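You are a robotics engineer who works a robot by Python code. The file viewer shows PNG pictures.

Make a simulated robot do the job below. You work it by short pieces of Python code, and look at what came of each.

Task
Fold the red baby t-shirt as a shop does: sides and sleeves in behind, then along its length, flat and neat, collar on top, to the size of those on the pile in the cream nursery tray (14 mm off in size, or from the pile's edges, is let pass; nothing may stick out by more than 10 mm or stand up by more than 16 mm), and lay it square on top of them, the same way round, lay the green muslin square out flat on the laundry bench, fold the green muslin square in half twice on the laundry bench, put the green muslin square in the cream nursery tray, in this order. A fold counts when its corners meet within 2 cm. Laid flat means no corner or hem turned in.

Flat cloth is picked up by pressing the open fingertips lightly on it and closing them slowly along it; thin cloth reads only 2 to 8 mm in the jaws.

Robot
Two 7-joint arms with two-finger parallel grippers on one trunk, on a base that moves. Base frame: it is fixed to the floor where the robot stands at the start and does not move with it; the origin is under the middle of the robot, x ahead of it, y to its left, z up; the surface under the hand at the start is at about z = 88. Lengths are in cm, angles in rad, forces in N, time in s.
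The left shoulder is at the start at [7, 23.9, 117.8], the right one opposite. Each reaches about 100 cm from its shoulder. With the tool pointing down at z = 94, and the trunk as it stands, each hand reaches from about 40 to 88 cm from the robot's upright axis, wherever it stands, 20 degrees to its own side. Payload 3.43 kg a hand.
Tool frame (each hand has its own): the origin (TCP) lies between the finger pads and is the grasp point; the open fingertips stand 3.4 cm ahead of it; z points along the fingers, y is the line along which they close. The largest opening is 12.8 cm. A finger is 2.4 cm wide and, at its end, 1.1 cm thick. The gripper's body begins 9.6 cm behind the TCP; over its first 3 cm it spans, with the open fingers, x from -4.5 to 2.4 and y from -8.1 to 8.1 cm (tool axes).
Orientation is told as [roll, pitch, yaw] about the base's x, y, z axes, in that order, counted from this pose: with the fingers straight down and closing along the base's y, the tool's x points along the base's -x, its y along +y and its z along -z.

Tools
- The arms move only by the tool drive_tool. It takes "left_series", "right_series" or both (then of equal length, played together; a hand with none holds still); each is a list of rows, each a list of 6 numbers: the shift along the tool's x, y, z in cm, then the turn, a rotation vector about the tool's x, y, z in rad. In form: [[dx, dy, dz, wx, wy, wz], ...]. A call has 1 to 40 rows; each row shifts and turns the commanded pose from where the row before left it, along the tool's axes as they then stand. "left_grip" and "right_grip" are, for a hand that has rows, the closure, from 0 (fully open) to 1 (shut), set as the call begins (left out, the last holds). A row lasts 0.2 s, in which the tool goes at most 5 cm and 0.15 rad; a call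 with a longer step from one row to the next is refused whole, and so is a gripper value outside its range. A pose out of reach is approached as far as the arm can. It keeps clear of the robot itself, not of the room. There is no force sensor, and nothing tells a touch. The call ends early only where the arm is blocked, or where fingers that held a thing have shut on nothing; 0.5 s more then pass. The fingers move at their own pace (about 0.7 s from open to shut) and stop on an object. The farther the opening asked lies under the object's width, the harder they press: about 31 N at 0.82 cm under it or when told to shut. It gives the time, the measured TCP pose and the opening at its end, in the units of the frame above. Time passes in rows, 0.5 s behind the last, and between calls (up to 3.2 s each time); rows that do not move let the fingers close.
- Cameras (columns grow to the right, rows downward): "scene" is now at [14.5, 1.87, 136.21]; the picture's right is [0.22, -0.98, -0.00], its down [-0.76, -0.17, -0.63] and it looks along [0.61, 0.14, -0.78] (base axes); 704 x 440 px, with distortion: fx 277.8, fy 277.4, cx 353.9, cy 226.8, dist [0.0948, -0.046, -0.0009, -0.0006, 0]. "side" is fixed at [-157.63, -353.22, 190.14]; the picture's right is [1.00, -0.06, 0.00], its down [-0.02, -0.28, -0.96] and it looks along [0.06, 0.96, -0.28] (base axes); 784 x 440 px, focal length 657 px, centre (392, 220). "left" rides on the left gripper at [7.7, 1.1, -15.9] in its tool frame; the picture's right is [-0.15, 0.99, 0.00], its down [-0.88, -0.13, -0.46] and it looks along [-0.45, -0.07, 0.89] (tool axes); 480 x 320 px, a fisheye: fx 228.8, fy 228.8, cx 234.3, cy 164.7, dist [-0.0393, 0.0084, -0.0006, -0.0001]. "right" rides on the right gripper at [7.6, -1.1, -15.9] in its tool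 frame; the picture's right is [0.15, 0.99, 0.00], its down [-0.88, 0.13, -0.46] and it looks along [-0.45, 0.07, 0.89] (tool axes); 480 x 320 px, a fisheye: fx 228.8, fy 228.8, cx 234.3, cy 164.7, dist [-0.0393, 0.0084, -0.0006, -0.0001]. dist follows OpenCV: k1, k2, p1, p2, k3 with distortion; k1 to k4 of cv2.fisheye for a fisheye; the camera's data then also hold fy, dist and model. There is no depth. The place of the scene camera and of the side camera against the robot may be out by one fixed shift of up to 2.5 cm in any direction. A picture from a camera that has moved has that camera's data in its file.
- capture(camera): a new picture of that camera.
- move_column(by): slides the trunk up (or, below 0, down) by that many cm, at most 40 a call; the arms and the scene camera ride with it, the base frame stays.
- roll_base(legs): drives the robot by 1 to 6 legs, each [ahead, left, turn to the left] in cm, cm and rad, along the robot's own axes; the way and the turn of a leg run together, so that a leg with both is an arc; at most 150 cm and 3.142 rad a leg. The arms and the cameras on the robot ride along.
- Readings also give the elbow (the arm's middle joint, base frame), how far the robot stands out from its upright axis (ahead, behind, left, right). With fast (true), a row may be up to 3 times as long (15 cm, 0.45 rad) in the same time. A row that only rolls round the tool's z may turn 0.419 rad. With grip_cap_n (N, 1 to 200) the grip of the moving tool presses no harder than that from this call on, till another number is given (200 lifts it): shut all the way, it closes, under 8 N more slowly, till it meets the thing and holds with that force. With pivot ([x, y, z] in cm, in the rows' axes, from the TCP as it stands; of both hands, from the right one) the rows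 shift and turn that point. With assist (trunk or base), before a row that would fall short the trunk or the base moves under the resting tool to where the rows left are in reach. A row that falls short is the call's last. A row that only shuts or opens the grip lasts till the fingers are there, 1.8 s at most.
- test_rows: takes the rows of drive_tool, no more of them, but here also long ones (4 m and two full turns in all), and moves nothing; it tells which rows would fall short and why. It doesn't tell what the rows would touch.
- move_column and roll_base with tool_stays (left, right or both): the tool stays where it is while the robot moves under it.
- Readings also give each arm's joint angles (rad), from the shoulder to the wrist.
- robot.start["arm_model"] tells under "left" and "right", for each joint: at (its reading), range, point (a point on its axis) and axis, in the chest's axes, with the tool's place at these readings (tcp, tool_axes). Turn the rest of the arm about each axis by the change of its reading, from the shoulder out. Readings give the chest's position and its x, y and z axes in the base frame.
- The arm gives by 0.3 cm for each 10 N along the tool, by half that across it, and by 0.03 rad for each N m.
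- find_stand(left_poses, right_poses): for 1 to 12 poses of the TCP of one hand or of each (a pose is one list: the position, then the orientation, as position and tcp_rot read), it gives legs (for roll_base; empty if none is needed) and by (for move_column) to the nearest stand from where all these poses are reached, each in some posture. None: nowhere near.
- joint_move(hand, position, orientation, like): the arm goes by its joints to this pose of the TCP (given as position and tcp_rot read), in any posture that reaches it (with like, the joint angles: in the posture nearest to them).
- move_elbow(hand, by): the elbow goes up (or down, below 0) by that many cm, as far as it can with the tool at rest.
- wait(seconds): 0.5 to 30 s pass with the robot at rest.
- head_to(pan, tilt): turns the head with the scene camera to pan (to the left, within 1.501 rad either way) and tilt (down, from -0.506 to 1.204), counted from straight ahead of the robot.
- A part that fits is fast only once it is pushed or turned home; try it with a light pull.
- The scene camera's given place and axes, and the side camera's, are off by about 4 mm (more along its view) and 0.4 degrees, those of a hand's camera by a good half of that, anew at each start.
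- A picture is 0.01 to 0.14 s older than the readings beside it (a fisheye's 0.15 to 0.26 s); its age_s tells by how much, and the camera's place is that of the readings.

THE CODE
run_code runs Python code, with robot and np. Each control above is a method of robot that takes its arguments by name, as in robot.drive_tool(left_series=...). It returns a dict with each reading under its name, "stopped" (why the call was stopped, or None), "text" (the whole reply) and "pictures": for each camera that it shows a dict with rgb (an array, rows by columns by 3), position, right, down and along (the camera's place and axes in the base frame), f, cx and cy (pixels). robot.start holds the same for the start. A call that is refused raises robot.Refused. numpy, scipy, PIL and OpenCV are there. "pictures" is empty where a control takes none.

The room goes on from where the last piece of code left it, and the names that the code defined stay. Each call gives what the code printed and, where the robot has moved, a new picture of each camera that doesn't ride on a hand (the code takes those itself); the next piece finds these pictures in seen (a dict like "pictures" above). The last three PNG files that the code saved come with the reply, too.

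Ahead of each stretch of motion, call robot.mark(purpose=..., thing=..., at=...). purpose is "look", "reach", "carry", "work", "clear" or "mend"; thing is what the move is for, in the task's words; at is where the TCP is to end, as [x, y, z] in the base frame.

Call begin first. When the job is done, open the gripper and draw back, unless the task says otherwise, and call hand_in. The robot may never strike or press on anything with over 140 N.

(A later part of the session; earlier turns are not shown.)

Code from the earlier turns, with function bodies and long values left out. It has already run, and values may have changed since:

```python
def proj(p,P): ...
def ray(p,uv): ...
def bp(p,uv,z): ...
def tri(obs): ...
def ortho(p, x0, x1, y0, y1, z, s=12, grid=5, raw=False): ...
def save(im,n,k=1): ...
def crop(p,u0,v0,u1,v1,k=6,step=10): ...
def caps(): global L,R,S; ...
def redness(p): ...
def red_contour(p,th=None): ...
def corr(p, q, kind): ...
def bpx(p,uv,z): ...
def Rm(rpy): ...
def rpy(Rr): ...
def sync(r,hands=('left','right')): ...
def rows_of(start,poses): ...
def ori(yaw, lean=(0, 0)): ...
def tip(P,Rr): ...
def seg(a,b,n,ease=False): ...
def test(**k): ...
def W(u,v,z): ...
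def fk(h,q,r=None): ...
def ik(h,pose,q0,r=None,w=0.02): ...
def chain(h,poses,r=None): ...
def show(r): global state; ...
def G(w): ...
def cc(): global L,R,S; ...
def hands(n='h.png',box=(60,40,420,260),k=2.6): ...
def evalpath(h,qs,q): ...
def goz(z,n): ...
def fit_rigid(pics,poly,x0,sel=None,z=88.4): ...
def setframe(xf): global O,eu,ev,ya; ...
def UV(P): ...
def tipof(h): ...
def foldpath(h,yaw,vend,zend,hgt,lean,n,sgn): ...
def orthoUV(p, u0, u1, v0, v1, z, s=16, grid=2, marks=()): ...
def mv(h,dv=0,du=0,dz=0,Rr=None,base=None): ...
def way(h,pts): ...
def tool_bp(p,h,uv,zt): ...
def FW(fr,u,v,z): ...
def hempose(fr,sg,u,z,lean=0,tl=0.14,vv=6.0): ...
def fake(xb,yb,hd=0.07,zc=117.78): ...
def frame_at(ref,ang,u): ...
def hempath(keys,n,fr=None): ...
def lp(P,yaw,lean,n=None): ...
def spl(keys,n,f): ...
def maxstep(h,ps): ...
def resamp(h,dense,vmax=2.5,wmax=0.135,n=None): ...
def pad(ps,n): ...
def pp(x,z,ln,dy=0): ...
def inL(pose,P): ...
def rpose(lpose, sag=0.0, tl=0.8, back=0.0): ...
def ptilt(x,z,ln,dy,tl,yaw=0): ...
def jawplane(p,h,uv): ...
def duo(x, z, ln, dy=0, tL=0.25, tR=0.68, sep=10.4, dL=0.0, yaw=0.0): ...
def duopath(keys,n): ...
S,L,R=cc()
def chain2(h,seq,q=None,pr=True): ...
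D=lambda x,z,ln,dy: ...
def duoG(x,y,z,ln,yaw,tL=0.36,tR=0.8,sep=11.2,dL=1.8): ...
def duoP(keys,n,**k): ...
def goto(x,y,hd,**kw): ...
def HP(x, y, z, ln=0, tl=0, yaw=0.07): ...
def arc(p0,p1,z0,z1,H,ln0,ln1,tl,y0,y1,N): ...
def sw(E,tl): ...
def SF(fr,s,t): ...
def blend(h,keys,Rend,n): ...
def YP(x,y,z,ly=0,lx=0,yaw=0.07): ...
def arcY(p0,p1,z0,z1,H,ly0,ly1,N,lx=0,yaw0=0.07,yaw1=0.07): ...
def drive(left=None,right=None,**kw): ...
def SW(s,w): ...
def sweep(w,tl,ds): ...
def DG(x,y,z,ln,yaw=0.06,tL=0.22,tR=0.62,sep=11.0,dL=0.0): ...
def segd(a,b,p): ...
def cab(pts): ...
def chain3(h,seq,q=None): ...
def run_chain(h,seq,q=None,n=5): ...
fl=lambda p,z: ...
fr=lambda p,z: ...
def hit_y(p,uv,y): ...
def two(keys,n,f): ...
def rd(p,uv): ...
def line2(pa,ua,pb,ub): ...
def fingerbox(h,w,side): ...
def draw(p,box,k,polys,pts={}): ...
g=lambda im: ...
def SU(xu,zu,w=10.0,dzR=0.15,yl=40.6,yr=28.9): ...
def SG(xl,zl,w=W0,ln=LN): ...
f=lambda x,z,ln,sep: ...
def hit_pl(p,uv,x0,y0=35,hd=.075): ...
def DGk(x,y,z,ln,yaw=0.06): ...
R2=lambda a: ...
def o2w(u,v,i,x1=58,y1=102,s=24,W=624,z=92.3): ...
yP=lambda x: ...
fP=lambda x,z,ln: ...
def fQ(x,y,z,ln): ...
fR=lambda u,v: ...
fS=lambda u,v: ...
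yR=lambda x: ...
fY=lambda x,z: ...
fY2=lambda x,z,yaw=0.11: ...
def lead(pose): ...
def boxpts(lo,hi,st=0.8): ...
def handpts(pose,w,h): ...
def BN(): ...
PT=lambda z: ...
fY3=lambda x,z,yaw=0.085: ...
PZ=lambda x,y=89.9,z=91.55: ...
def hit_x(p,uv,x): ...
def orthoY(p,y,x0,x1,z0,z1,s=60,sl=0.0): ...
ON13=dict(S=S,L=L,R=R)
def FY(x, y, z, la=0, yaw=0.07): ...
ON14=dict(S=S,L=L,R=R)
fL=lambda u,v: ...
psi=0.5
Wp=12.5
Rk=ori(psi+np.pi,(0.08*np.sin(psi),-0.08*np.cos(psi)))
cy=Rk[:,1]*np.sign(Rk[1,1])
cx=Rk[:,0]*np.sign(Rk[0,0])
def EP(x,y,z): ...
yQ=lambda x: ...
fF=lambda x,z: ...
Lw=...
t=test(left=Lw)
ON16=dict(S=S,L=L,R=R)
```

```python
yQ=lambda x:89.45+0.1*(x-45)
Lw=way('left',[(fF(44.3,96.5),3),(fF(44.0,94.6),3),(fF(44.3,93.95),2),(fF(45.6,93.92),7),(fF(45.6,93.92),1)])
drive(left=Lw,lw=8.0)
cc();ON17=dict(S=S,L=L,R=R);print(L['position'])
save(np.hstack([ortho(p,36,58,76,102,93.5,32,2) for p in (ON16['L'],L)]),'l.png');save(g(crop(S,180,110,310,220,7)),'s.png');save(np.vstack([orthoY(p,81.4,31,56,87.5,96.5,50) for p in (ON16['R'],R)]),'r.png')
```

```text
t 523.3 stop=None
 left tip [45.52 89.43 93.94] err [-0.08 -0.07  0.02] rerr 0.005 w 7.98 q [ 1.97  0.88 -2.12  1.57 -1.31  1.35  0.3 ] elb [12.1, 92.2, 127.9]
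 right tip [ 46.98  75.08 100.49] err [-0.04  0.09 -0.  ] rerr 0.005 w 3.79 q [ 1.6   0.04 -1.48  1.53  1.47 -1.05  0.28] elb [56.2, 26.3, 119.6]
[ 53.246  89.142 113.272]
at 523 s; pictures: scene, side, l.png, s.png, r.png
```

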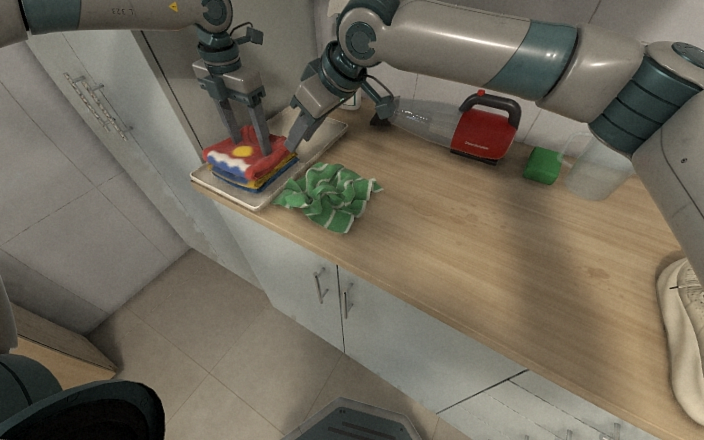

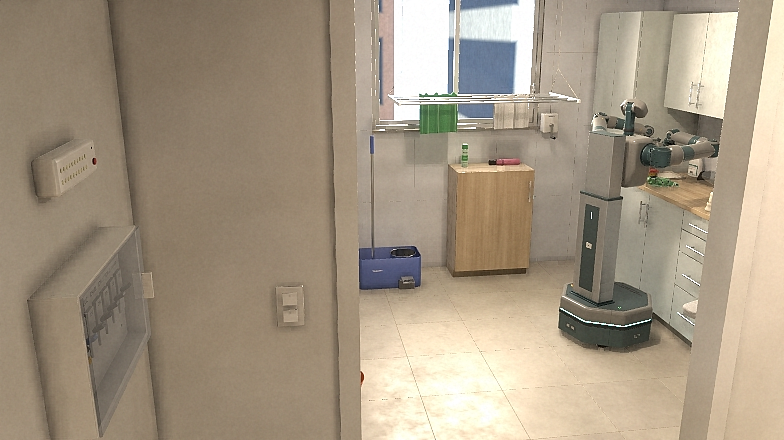

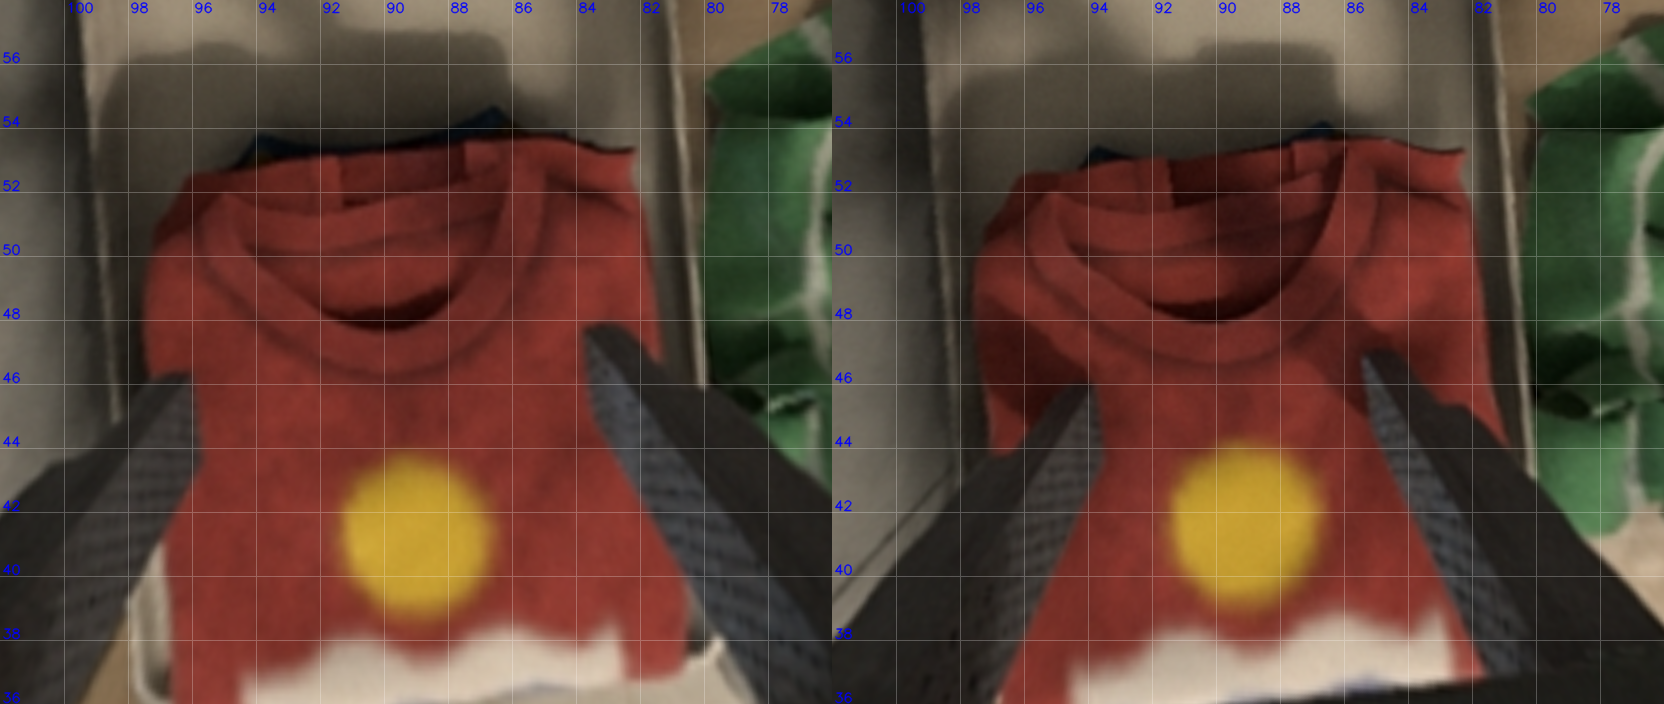

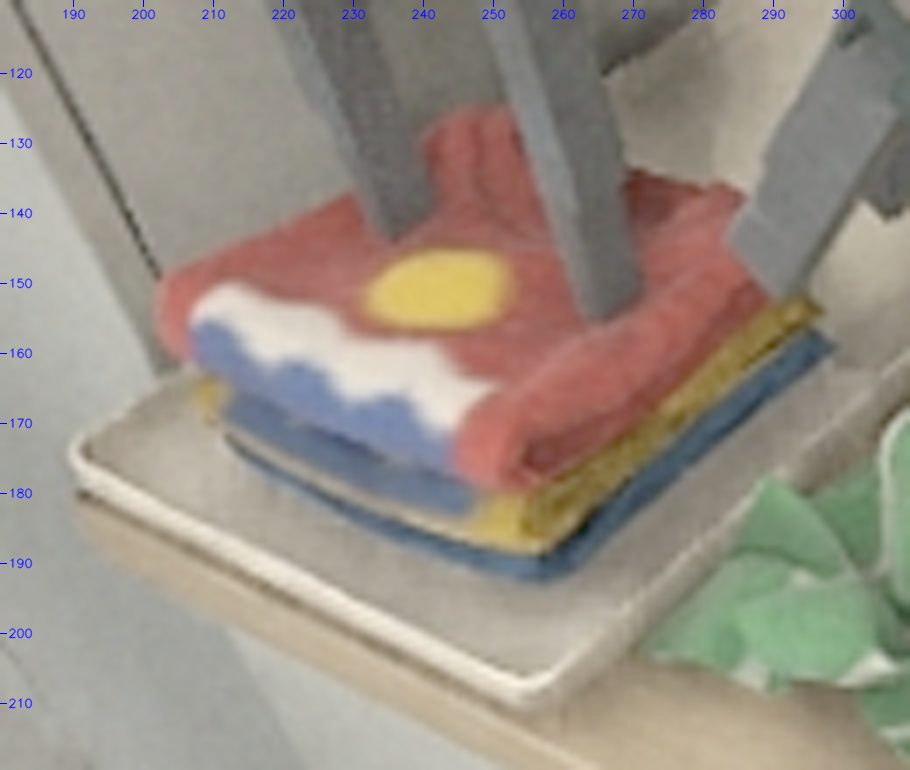

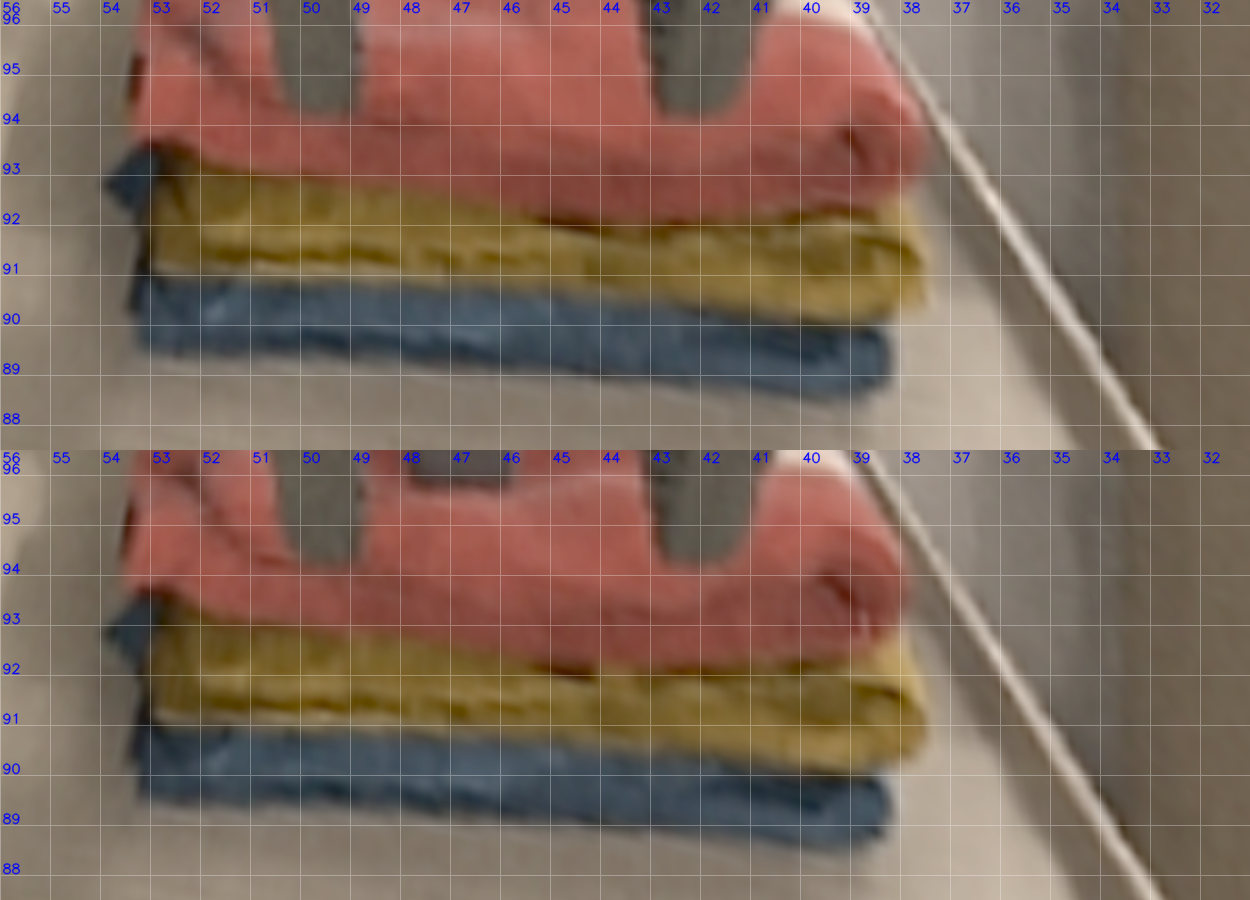

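```python
drive(left=way('left',[(fF(47.8,93.85),10),(fF(47.8,93.85),1)]))
cc();ON18=dict(S=S,L=L,R=R);print(L['position'])
save(np.hstack([ortho(p,36,58,76,102,93.5,32,2) for p in (ON17['L'],L)]),'l.png');save(g(crop(S,180,110,310,220,7)),'s.png');save(np.vstack([orthoY(p,81.4,31,56,87.5,96.5,50) for p in (ON17['R'],R)]),'r.png')
```

```text
t 525.6 stop=None
 left tip [47.72 89.69 93.88] err [-0.07 -0.03  0.03] rerr 0.005 w 7.98 q [ 1.94  0.83 -2.1   1.48 -1.3   1.35  0.27] elb [14.2, 91.4, 127.7]
 right tip [ 46.99  75.08 100.49] err [-0.03  0.09 -0.  ] rerr 0.005 w 3.79 q [ 1.6   0.04 -1.48  1.53  1.47 -1.05  0.28] elb [56.2, 26.3, 119.6]
[ 55.466  89.412 113.212]
at 526 s; pictures: scene, side, l.png, s.png, r.png
```

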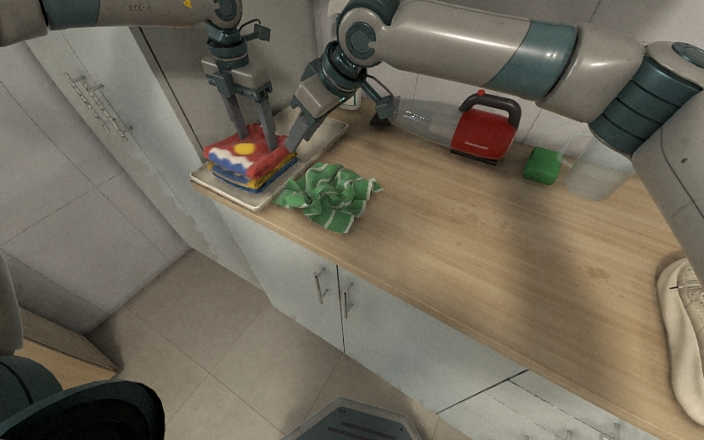

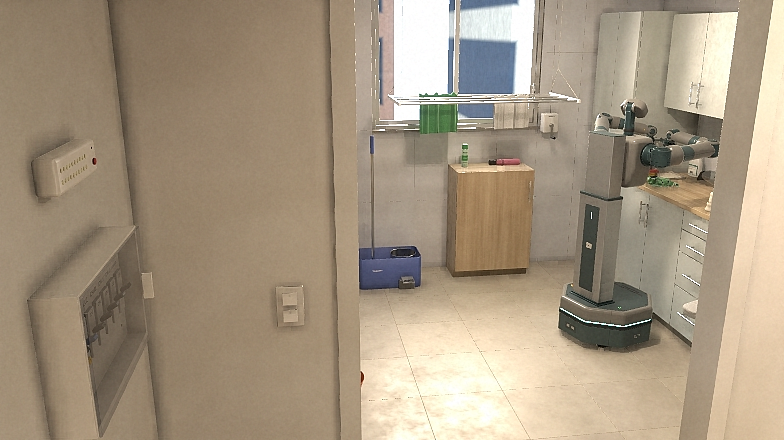

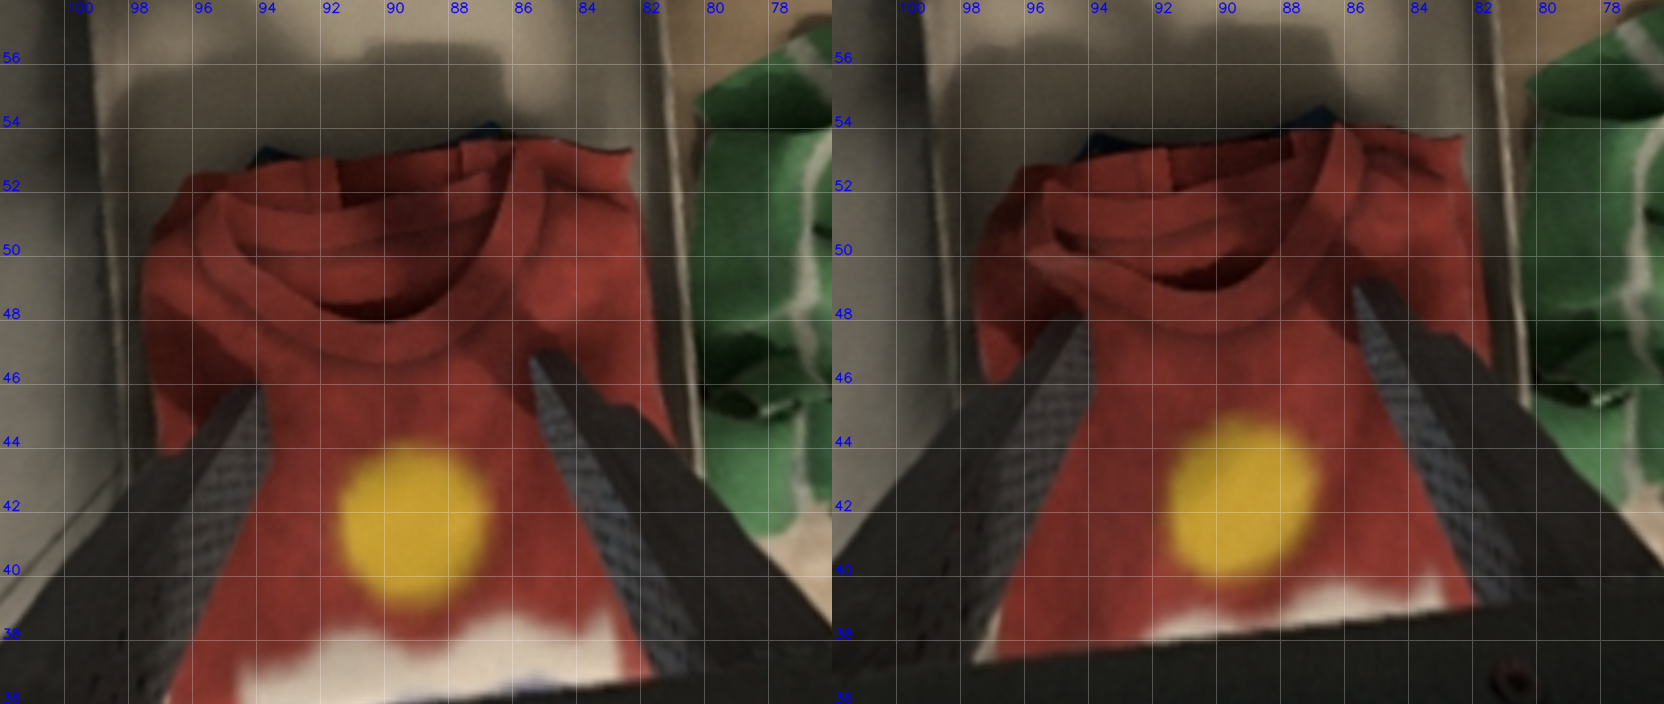

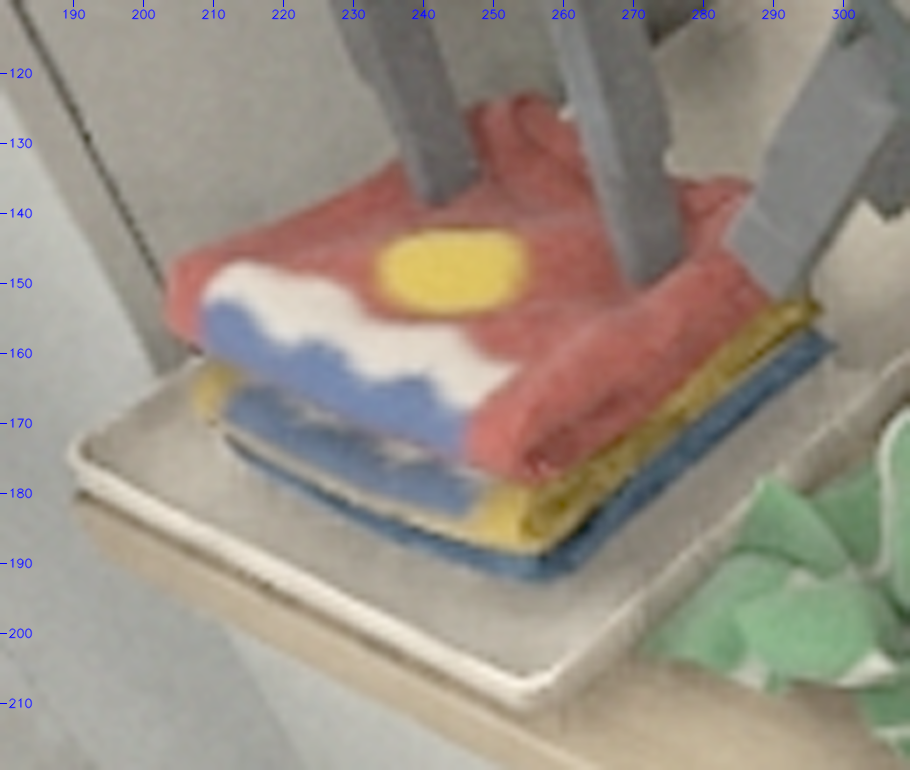

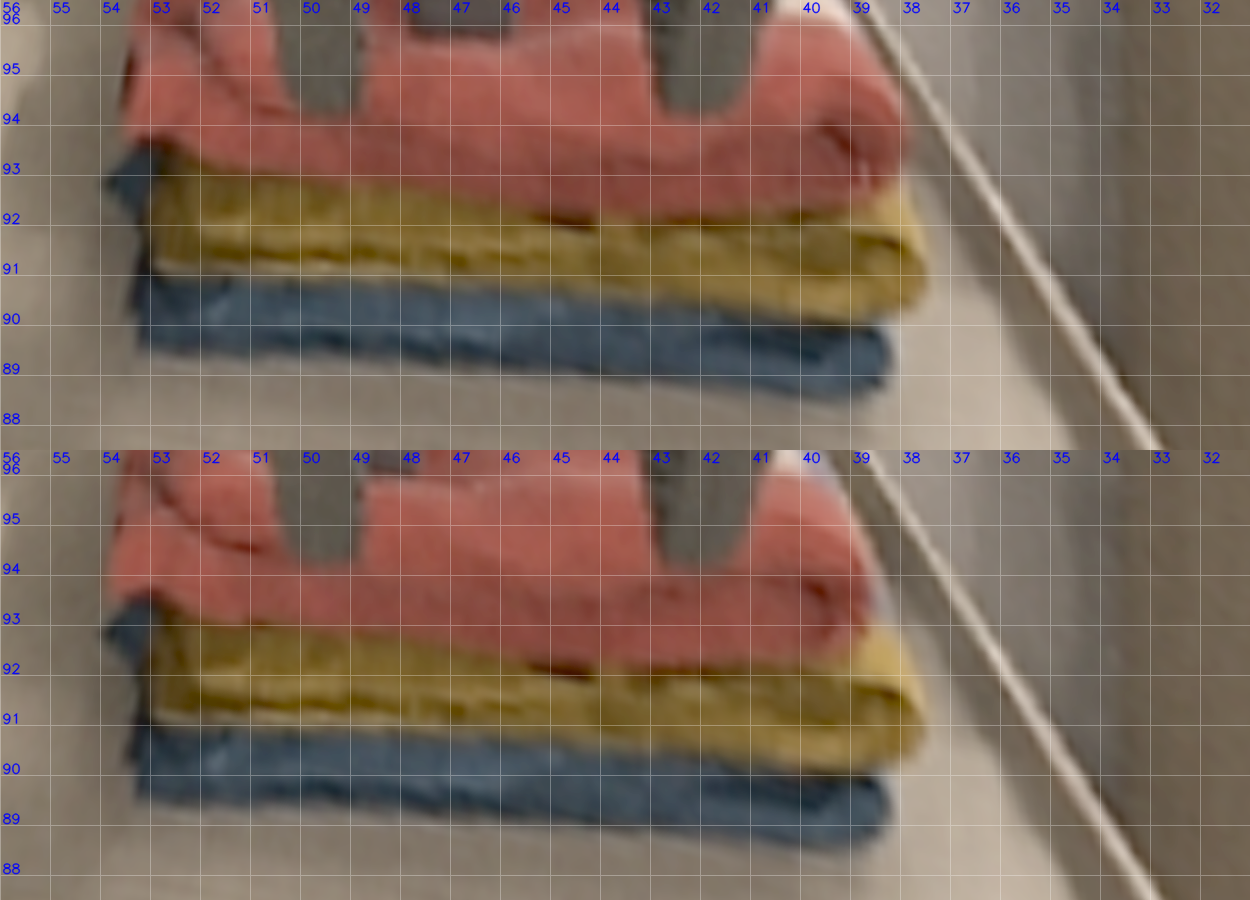

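```python
drive(left=way('left',[(fF(47.7,95.5),3),(fF(48.5,98),2)]),lw=None)
cc();ON19=dict(S=S,L=L,R=R);print(L['position'])
save(g(crop(L,130,50,340,230,7)),'l.png');save(g(crop(S,180,110,310,220,7)),'s.png');save(np.vstack([orthoY(p,81.4,31,56,87.5,96.5,50) for p in (ON18['R'],R)]),'r.png')
```

```text
t 527.2 stop=None
 left tip [48.43 89.84 98.06] err [-0.07  0.05  0.06] rerr 0.005 w 7.98 q [ 1.99  0.82 -2.07  1.44 -1.26  1.42  0.25] elb [14.4, 90.9, 129.3]
 right tip [ 46.99  75.09 100.48] err [-0.03  0.1  -0.01] rerr 0.005 w 3.79 q [ 1.6   0.04 -1.48  1.53  1.47 -1.05  0.28] elb [56.2, 26.3, 119.6]
[ 56.156  89.542 117.413]
at 527 s; pictures: scene, side, l.png, s.png, r.png
```

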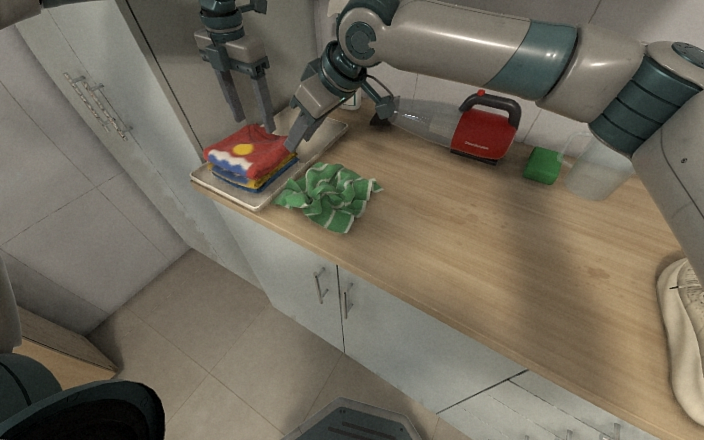

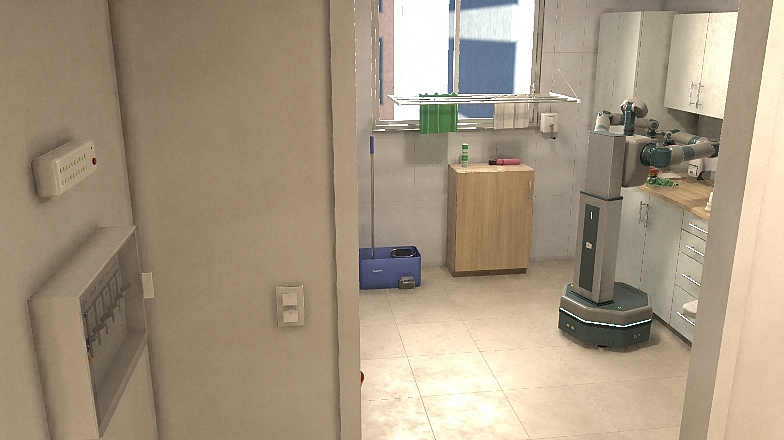

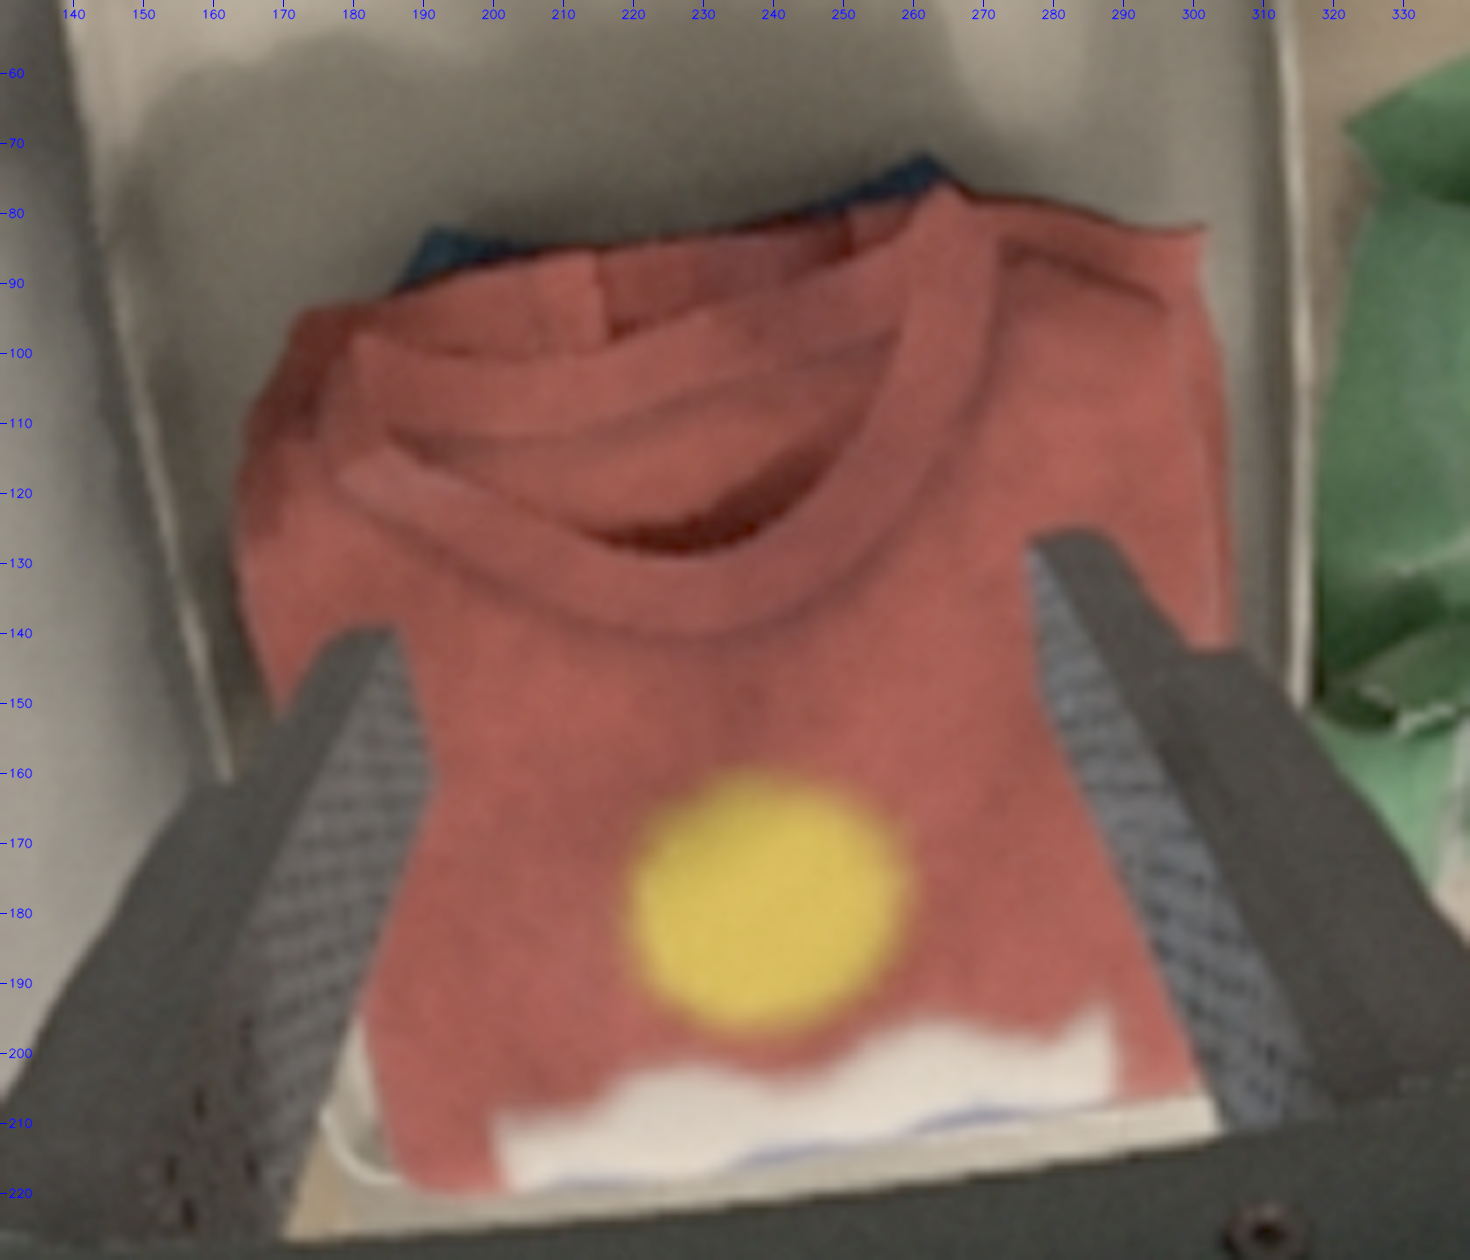

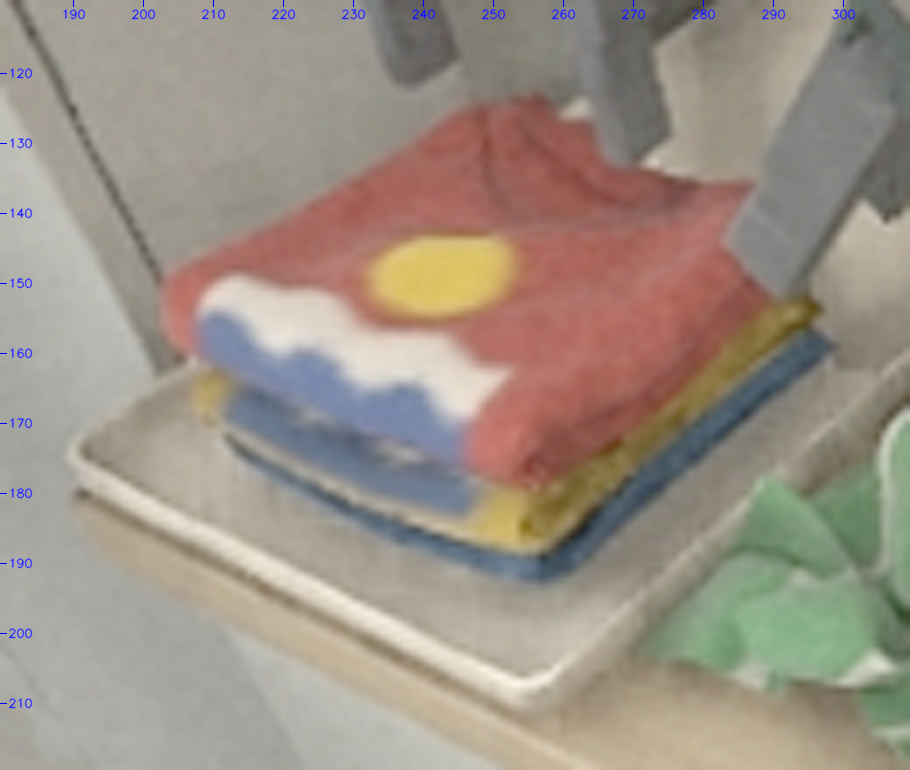

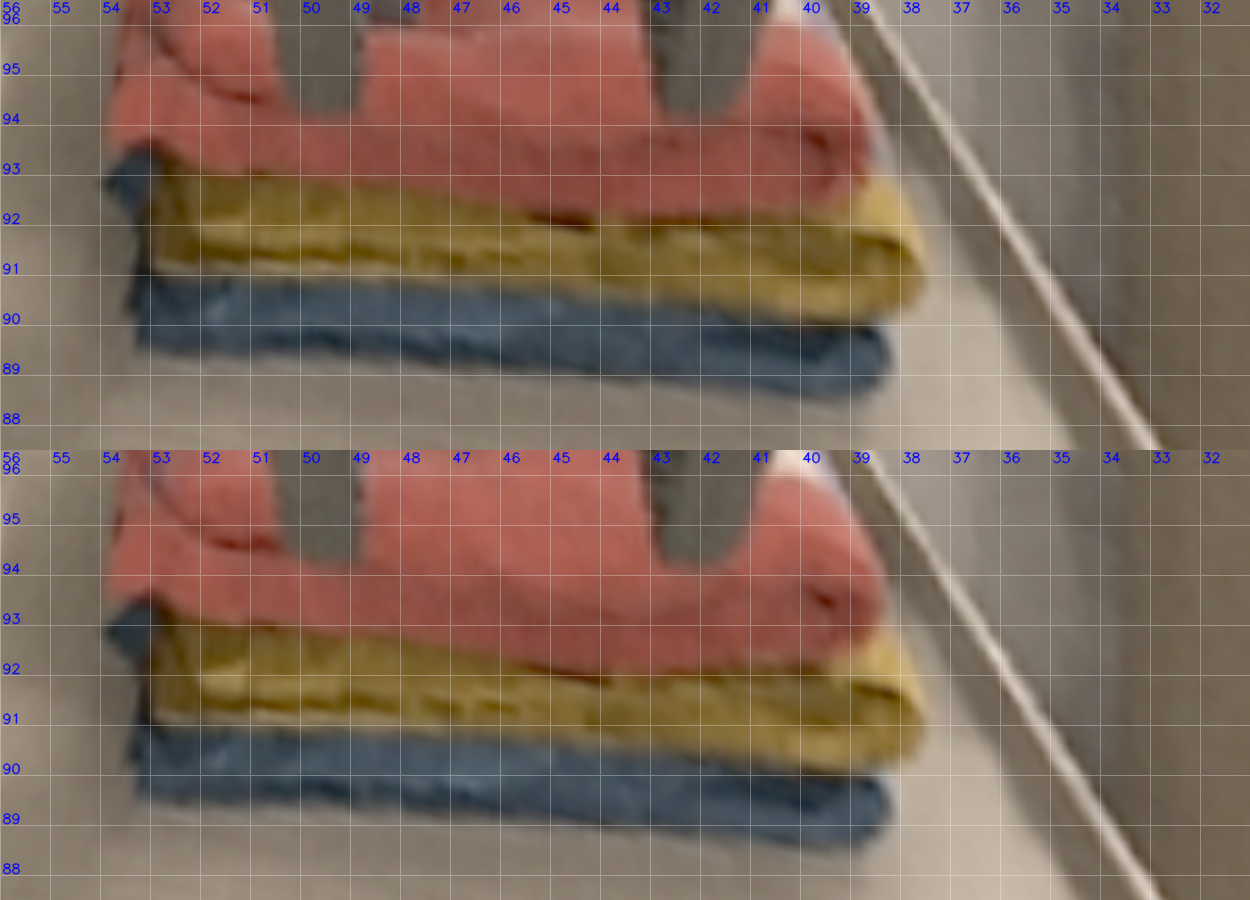

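```python
cc()
import inspect
```

```text
at 527 s; pictures: none, as the robot has not moved
```

```python
cc()
save(g(S['rgb']),'s.png',2)
hands('h.png',(0,0,480,320),2.0)
a=g(ortho(L,32,60,77,101,94.5,s=30,grid=1))
save(a,'o.png')
print(tipof('left'),tipof('right'))
```

```text
[48.5 89.8 98. ] [ 47.   75.  100.5]
at 527 s; pictures: s.png, h.png, o.png
```

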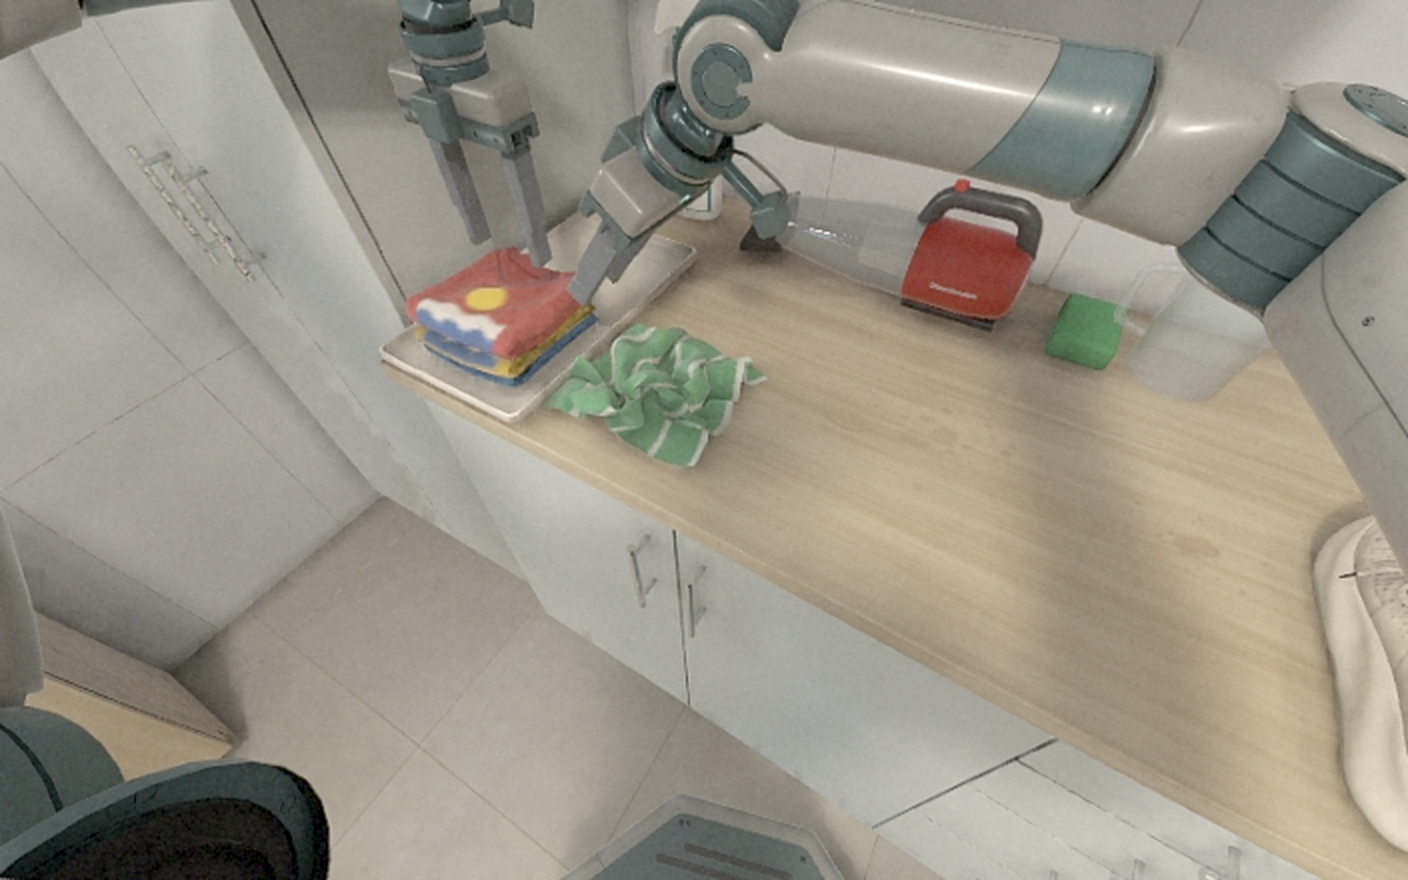

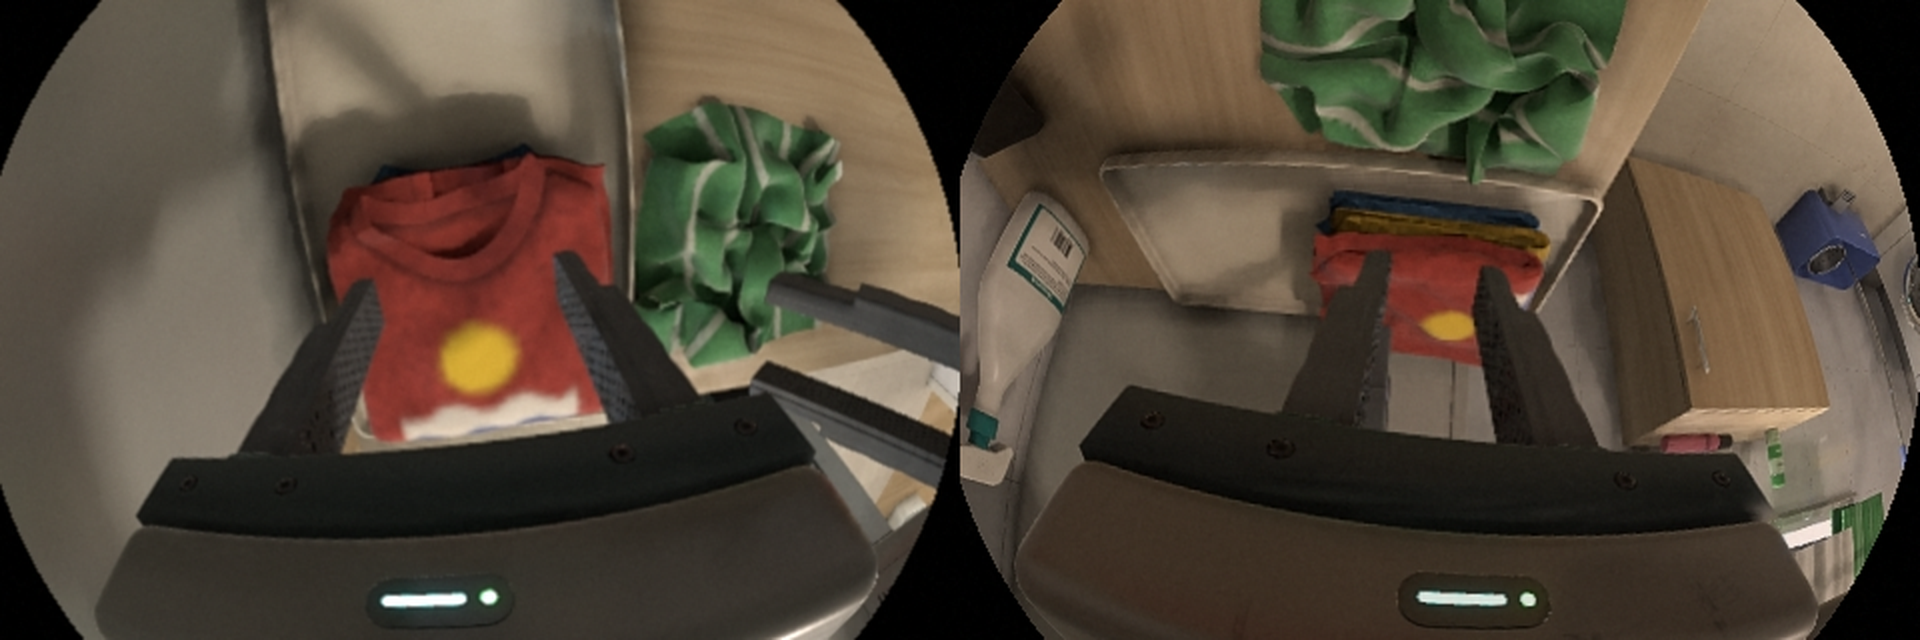

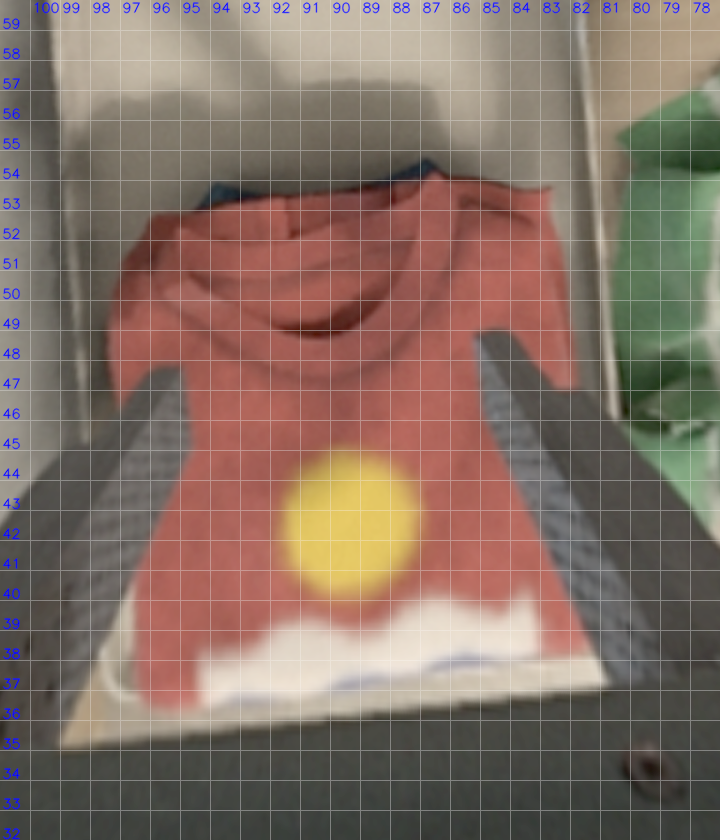

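```python
def avg(cam,n=6):
    ps=[robot.capture(camera=cam)['pictures'][cam]['rgb'].astype(float) for _ in range(n)]
    return np.mean(ps,0).round().astype(np.uint8)
S['rgb']=avg('scene');L['rgb']=avg('left');R['rgb']=avg('right')
save(g(crop(S,190,110,310,205,10)),'a.png')
save(g(crop(L,150,60,320,170,8)),'b.png')
save(g(crop(R,160,80,310,195,8)),'c.png')
print(S['position'],L['position'],R['position'])
```

```text
[ 12.938  35.916 135.395] [ 56.156  89.542 117.413] [ 50.184  57.91  111.812]
at 527 s; pictures: a.png, b.png, c.png
```

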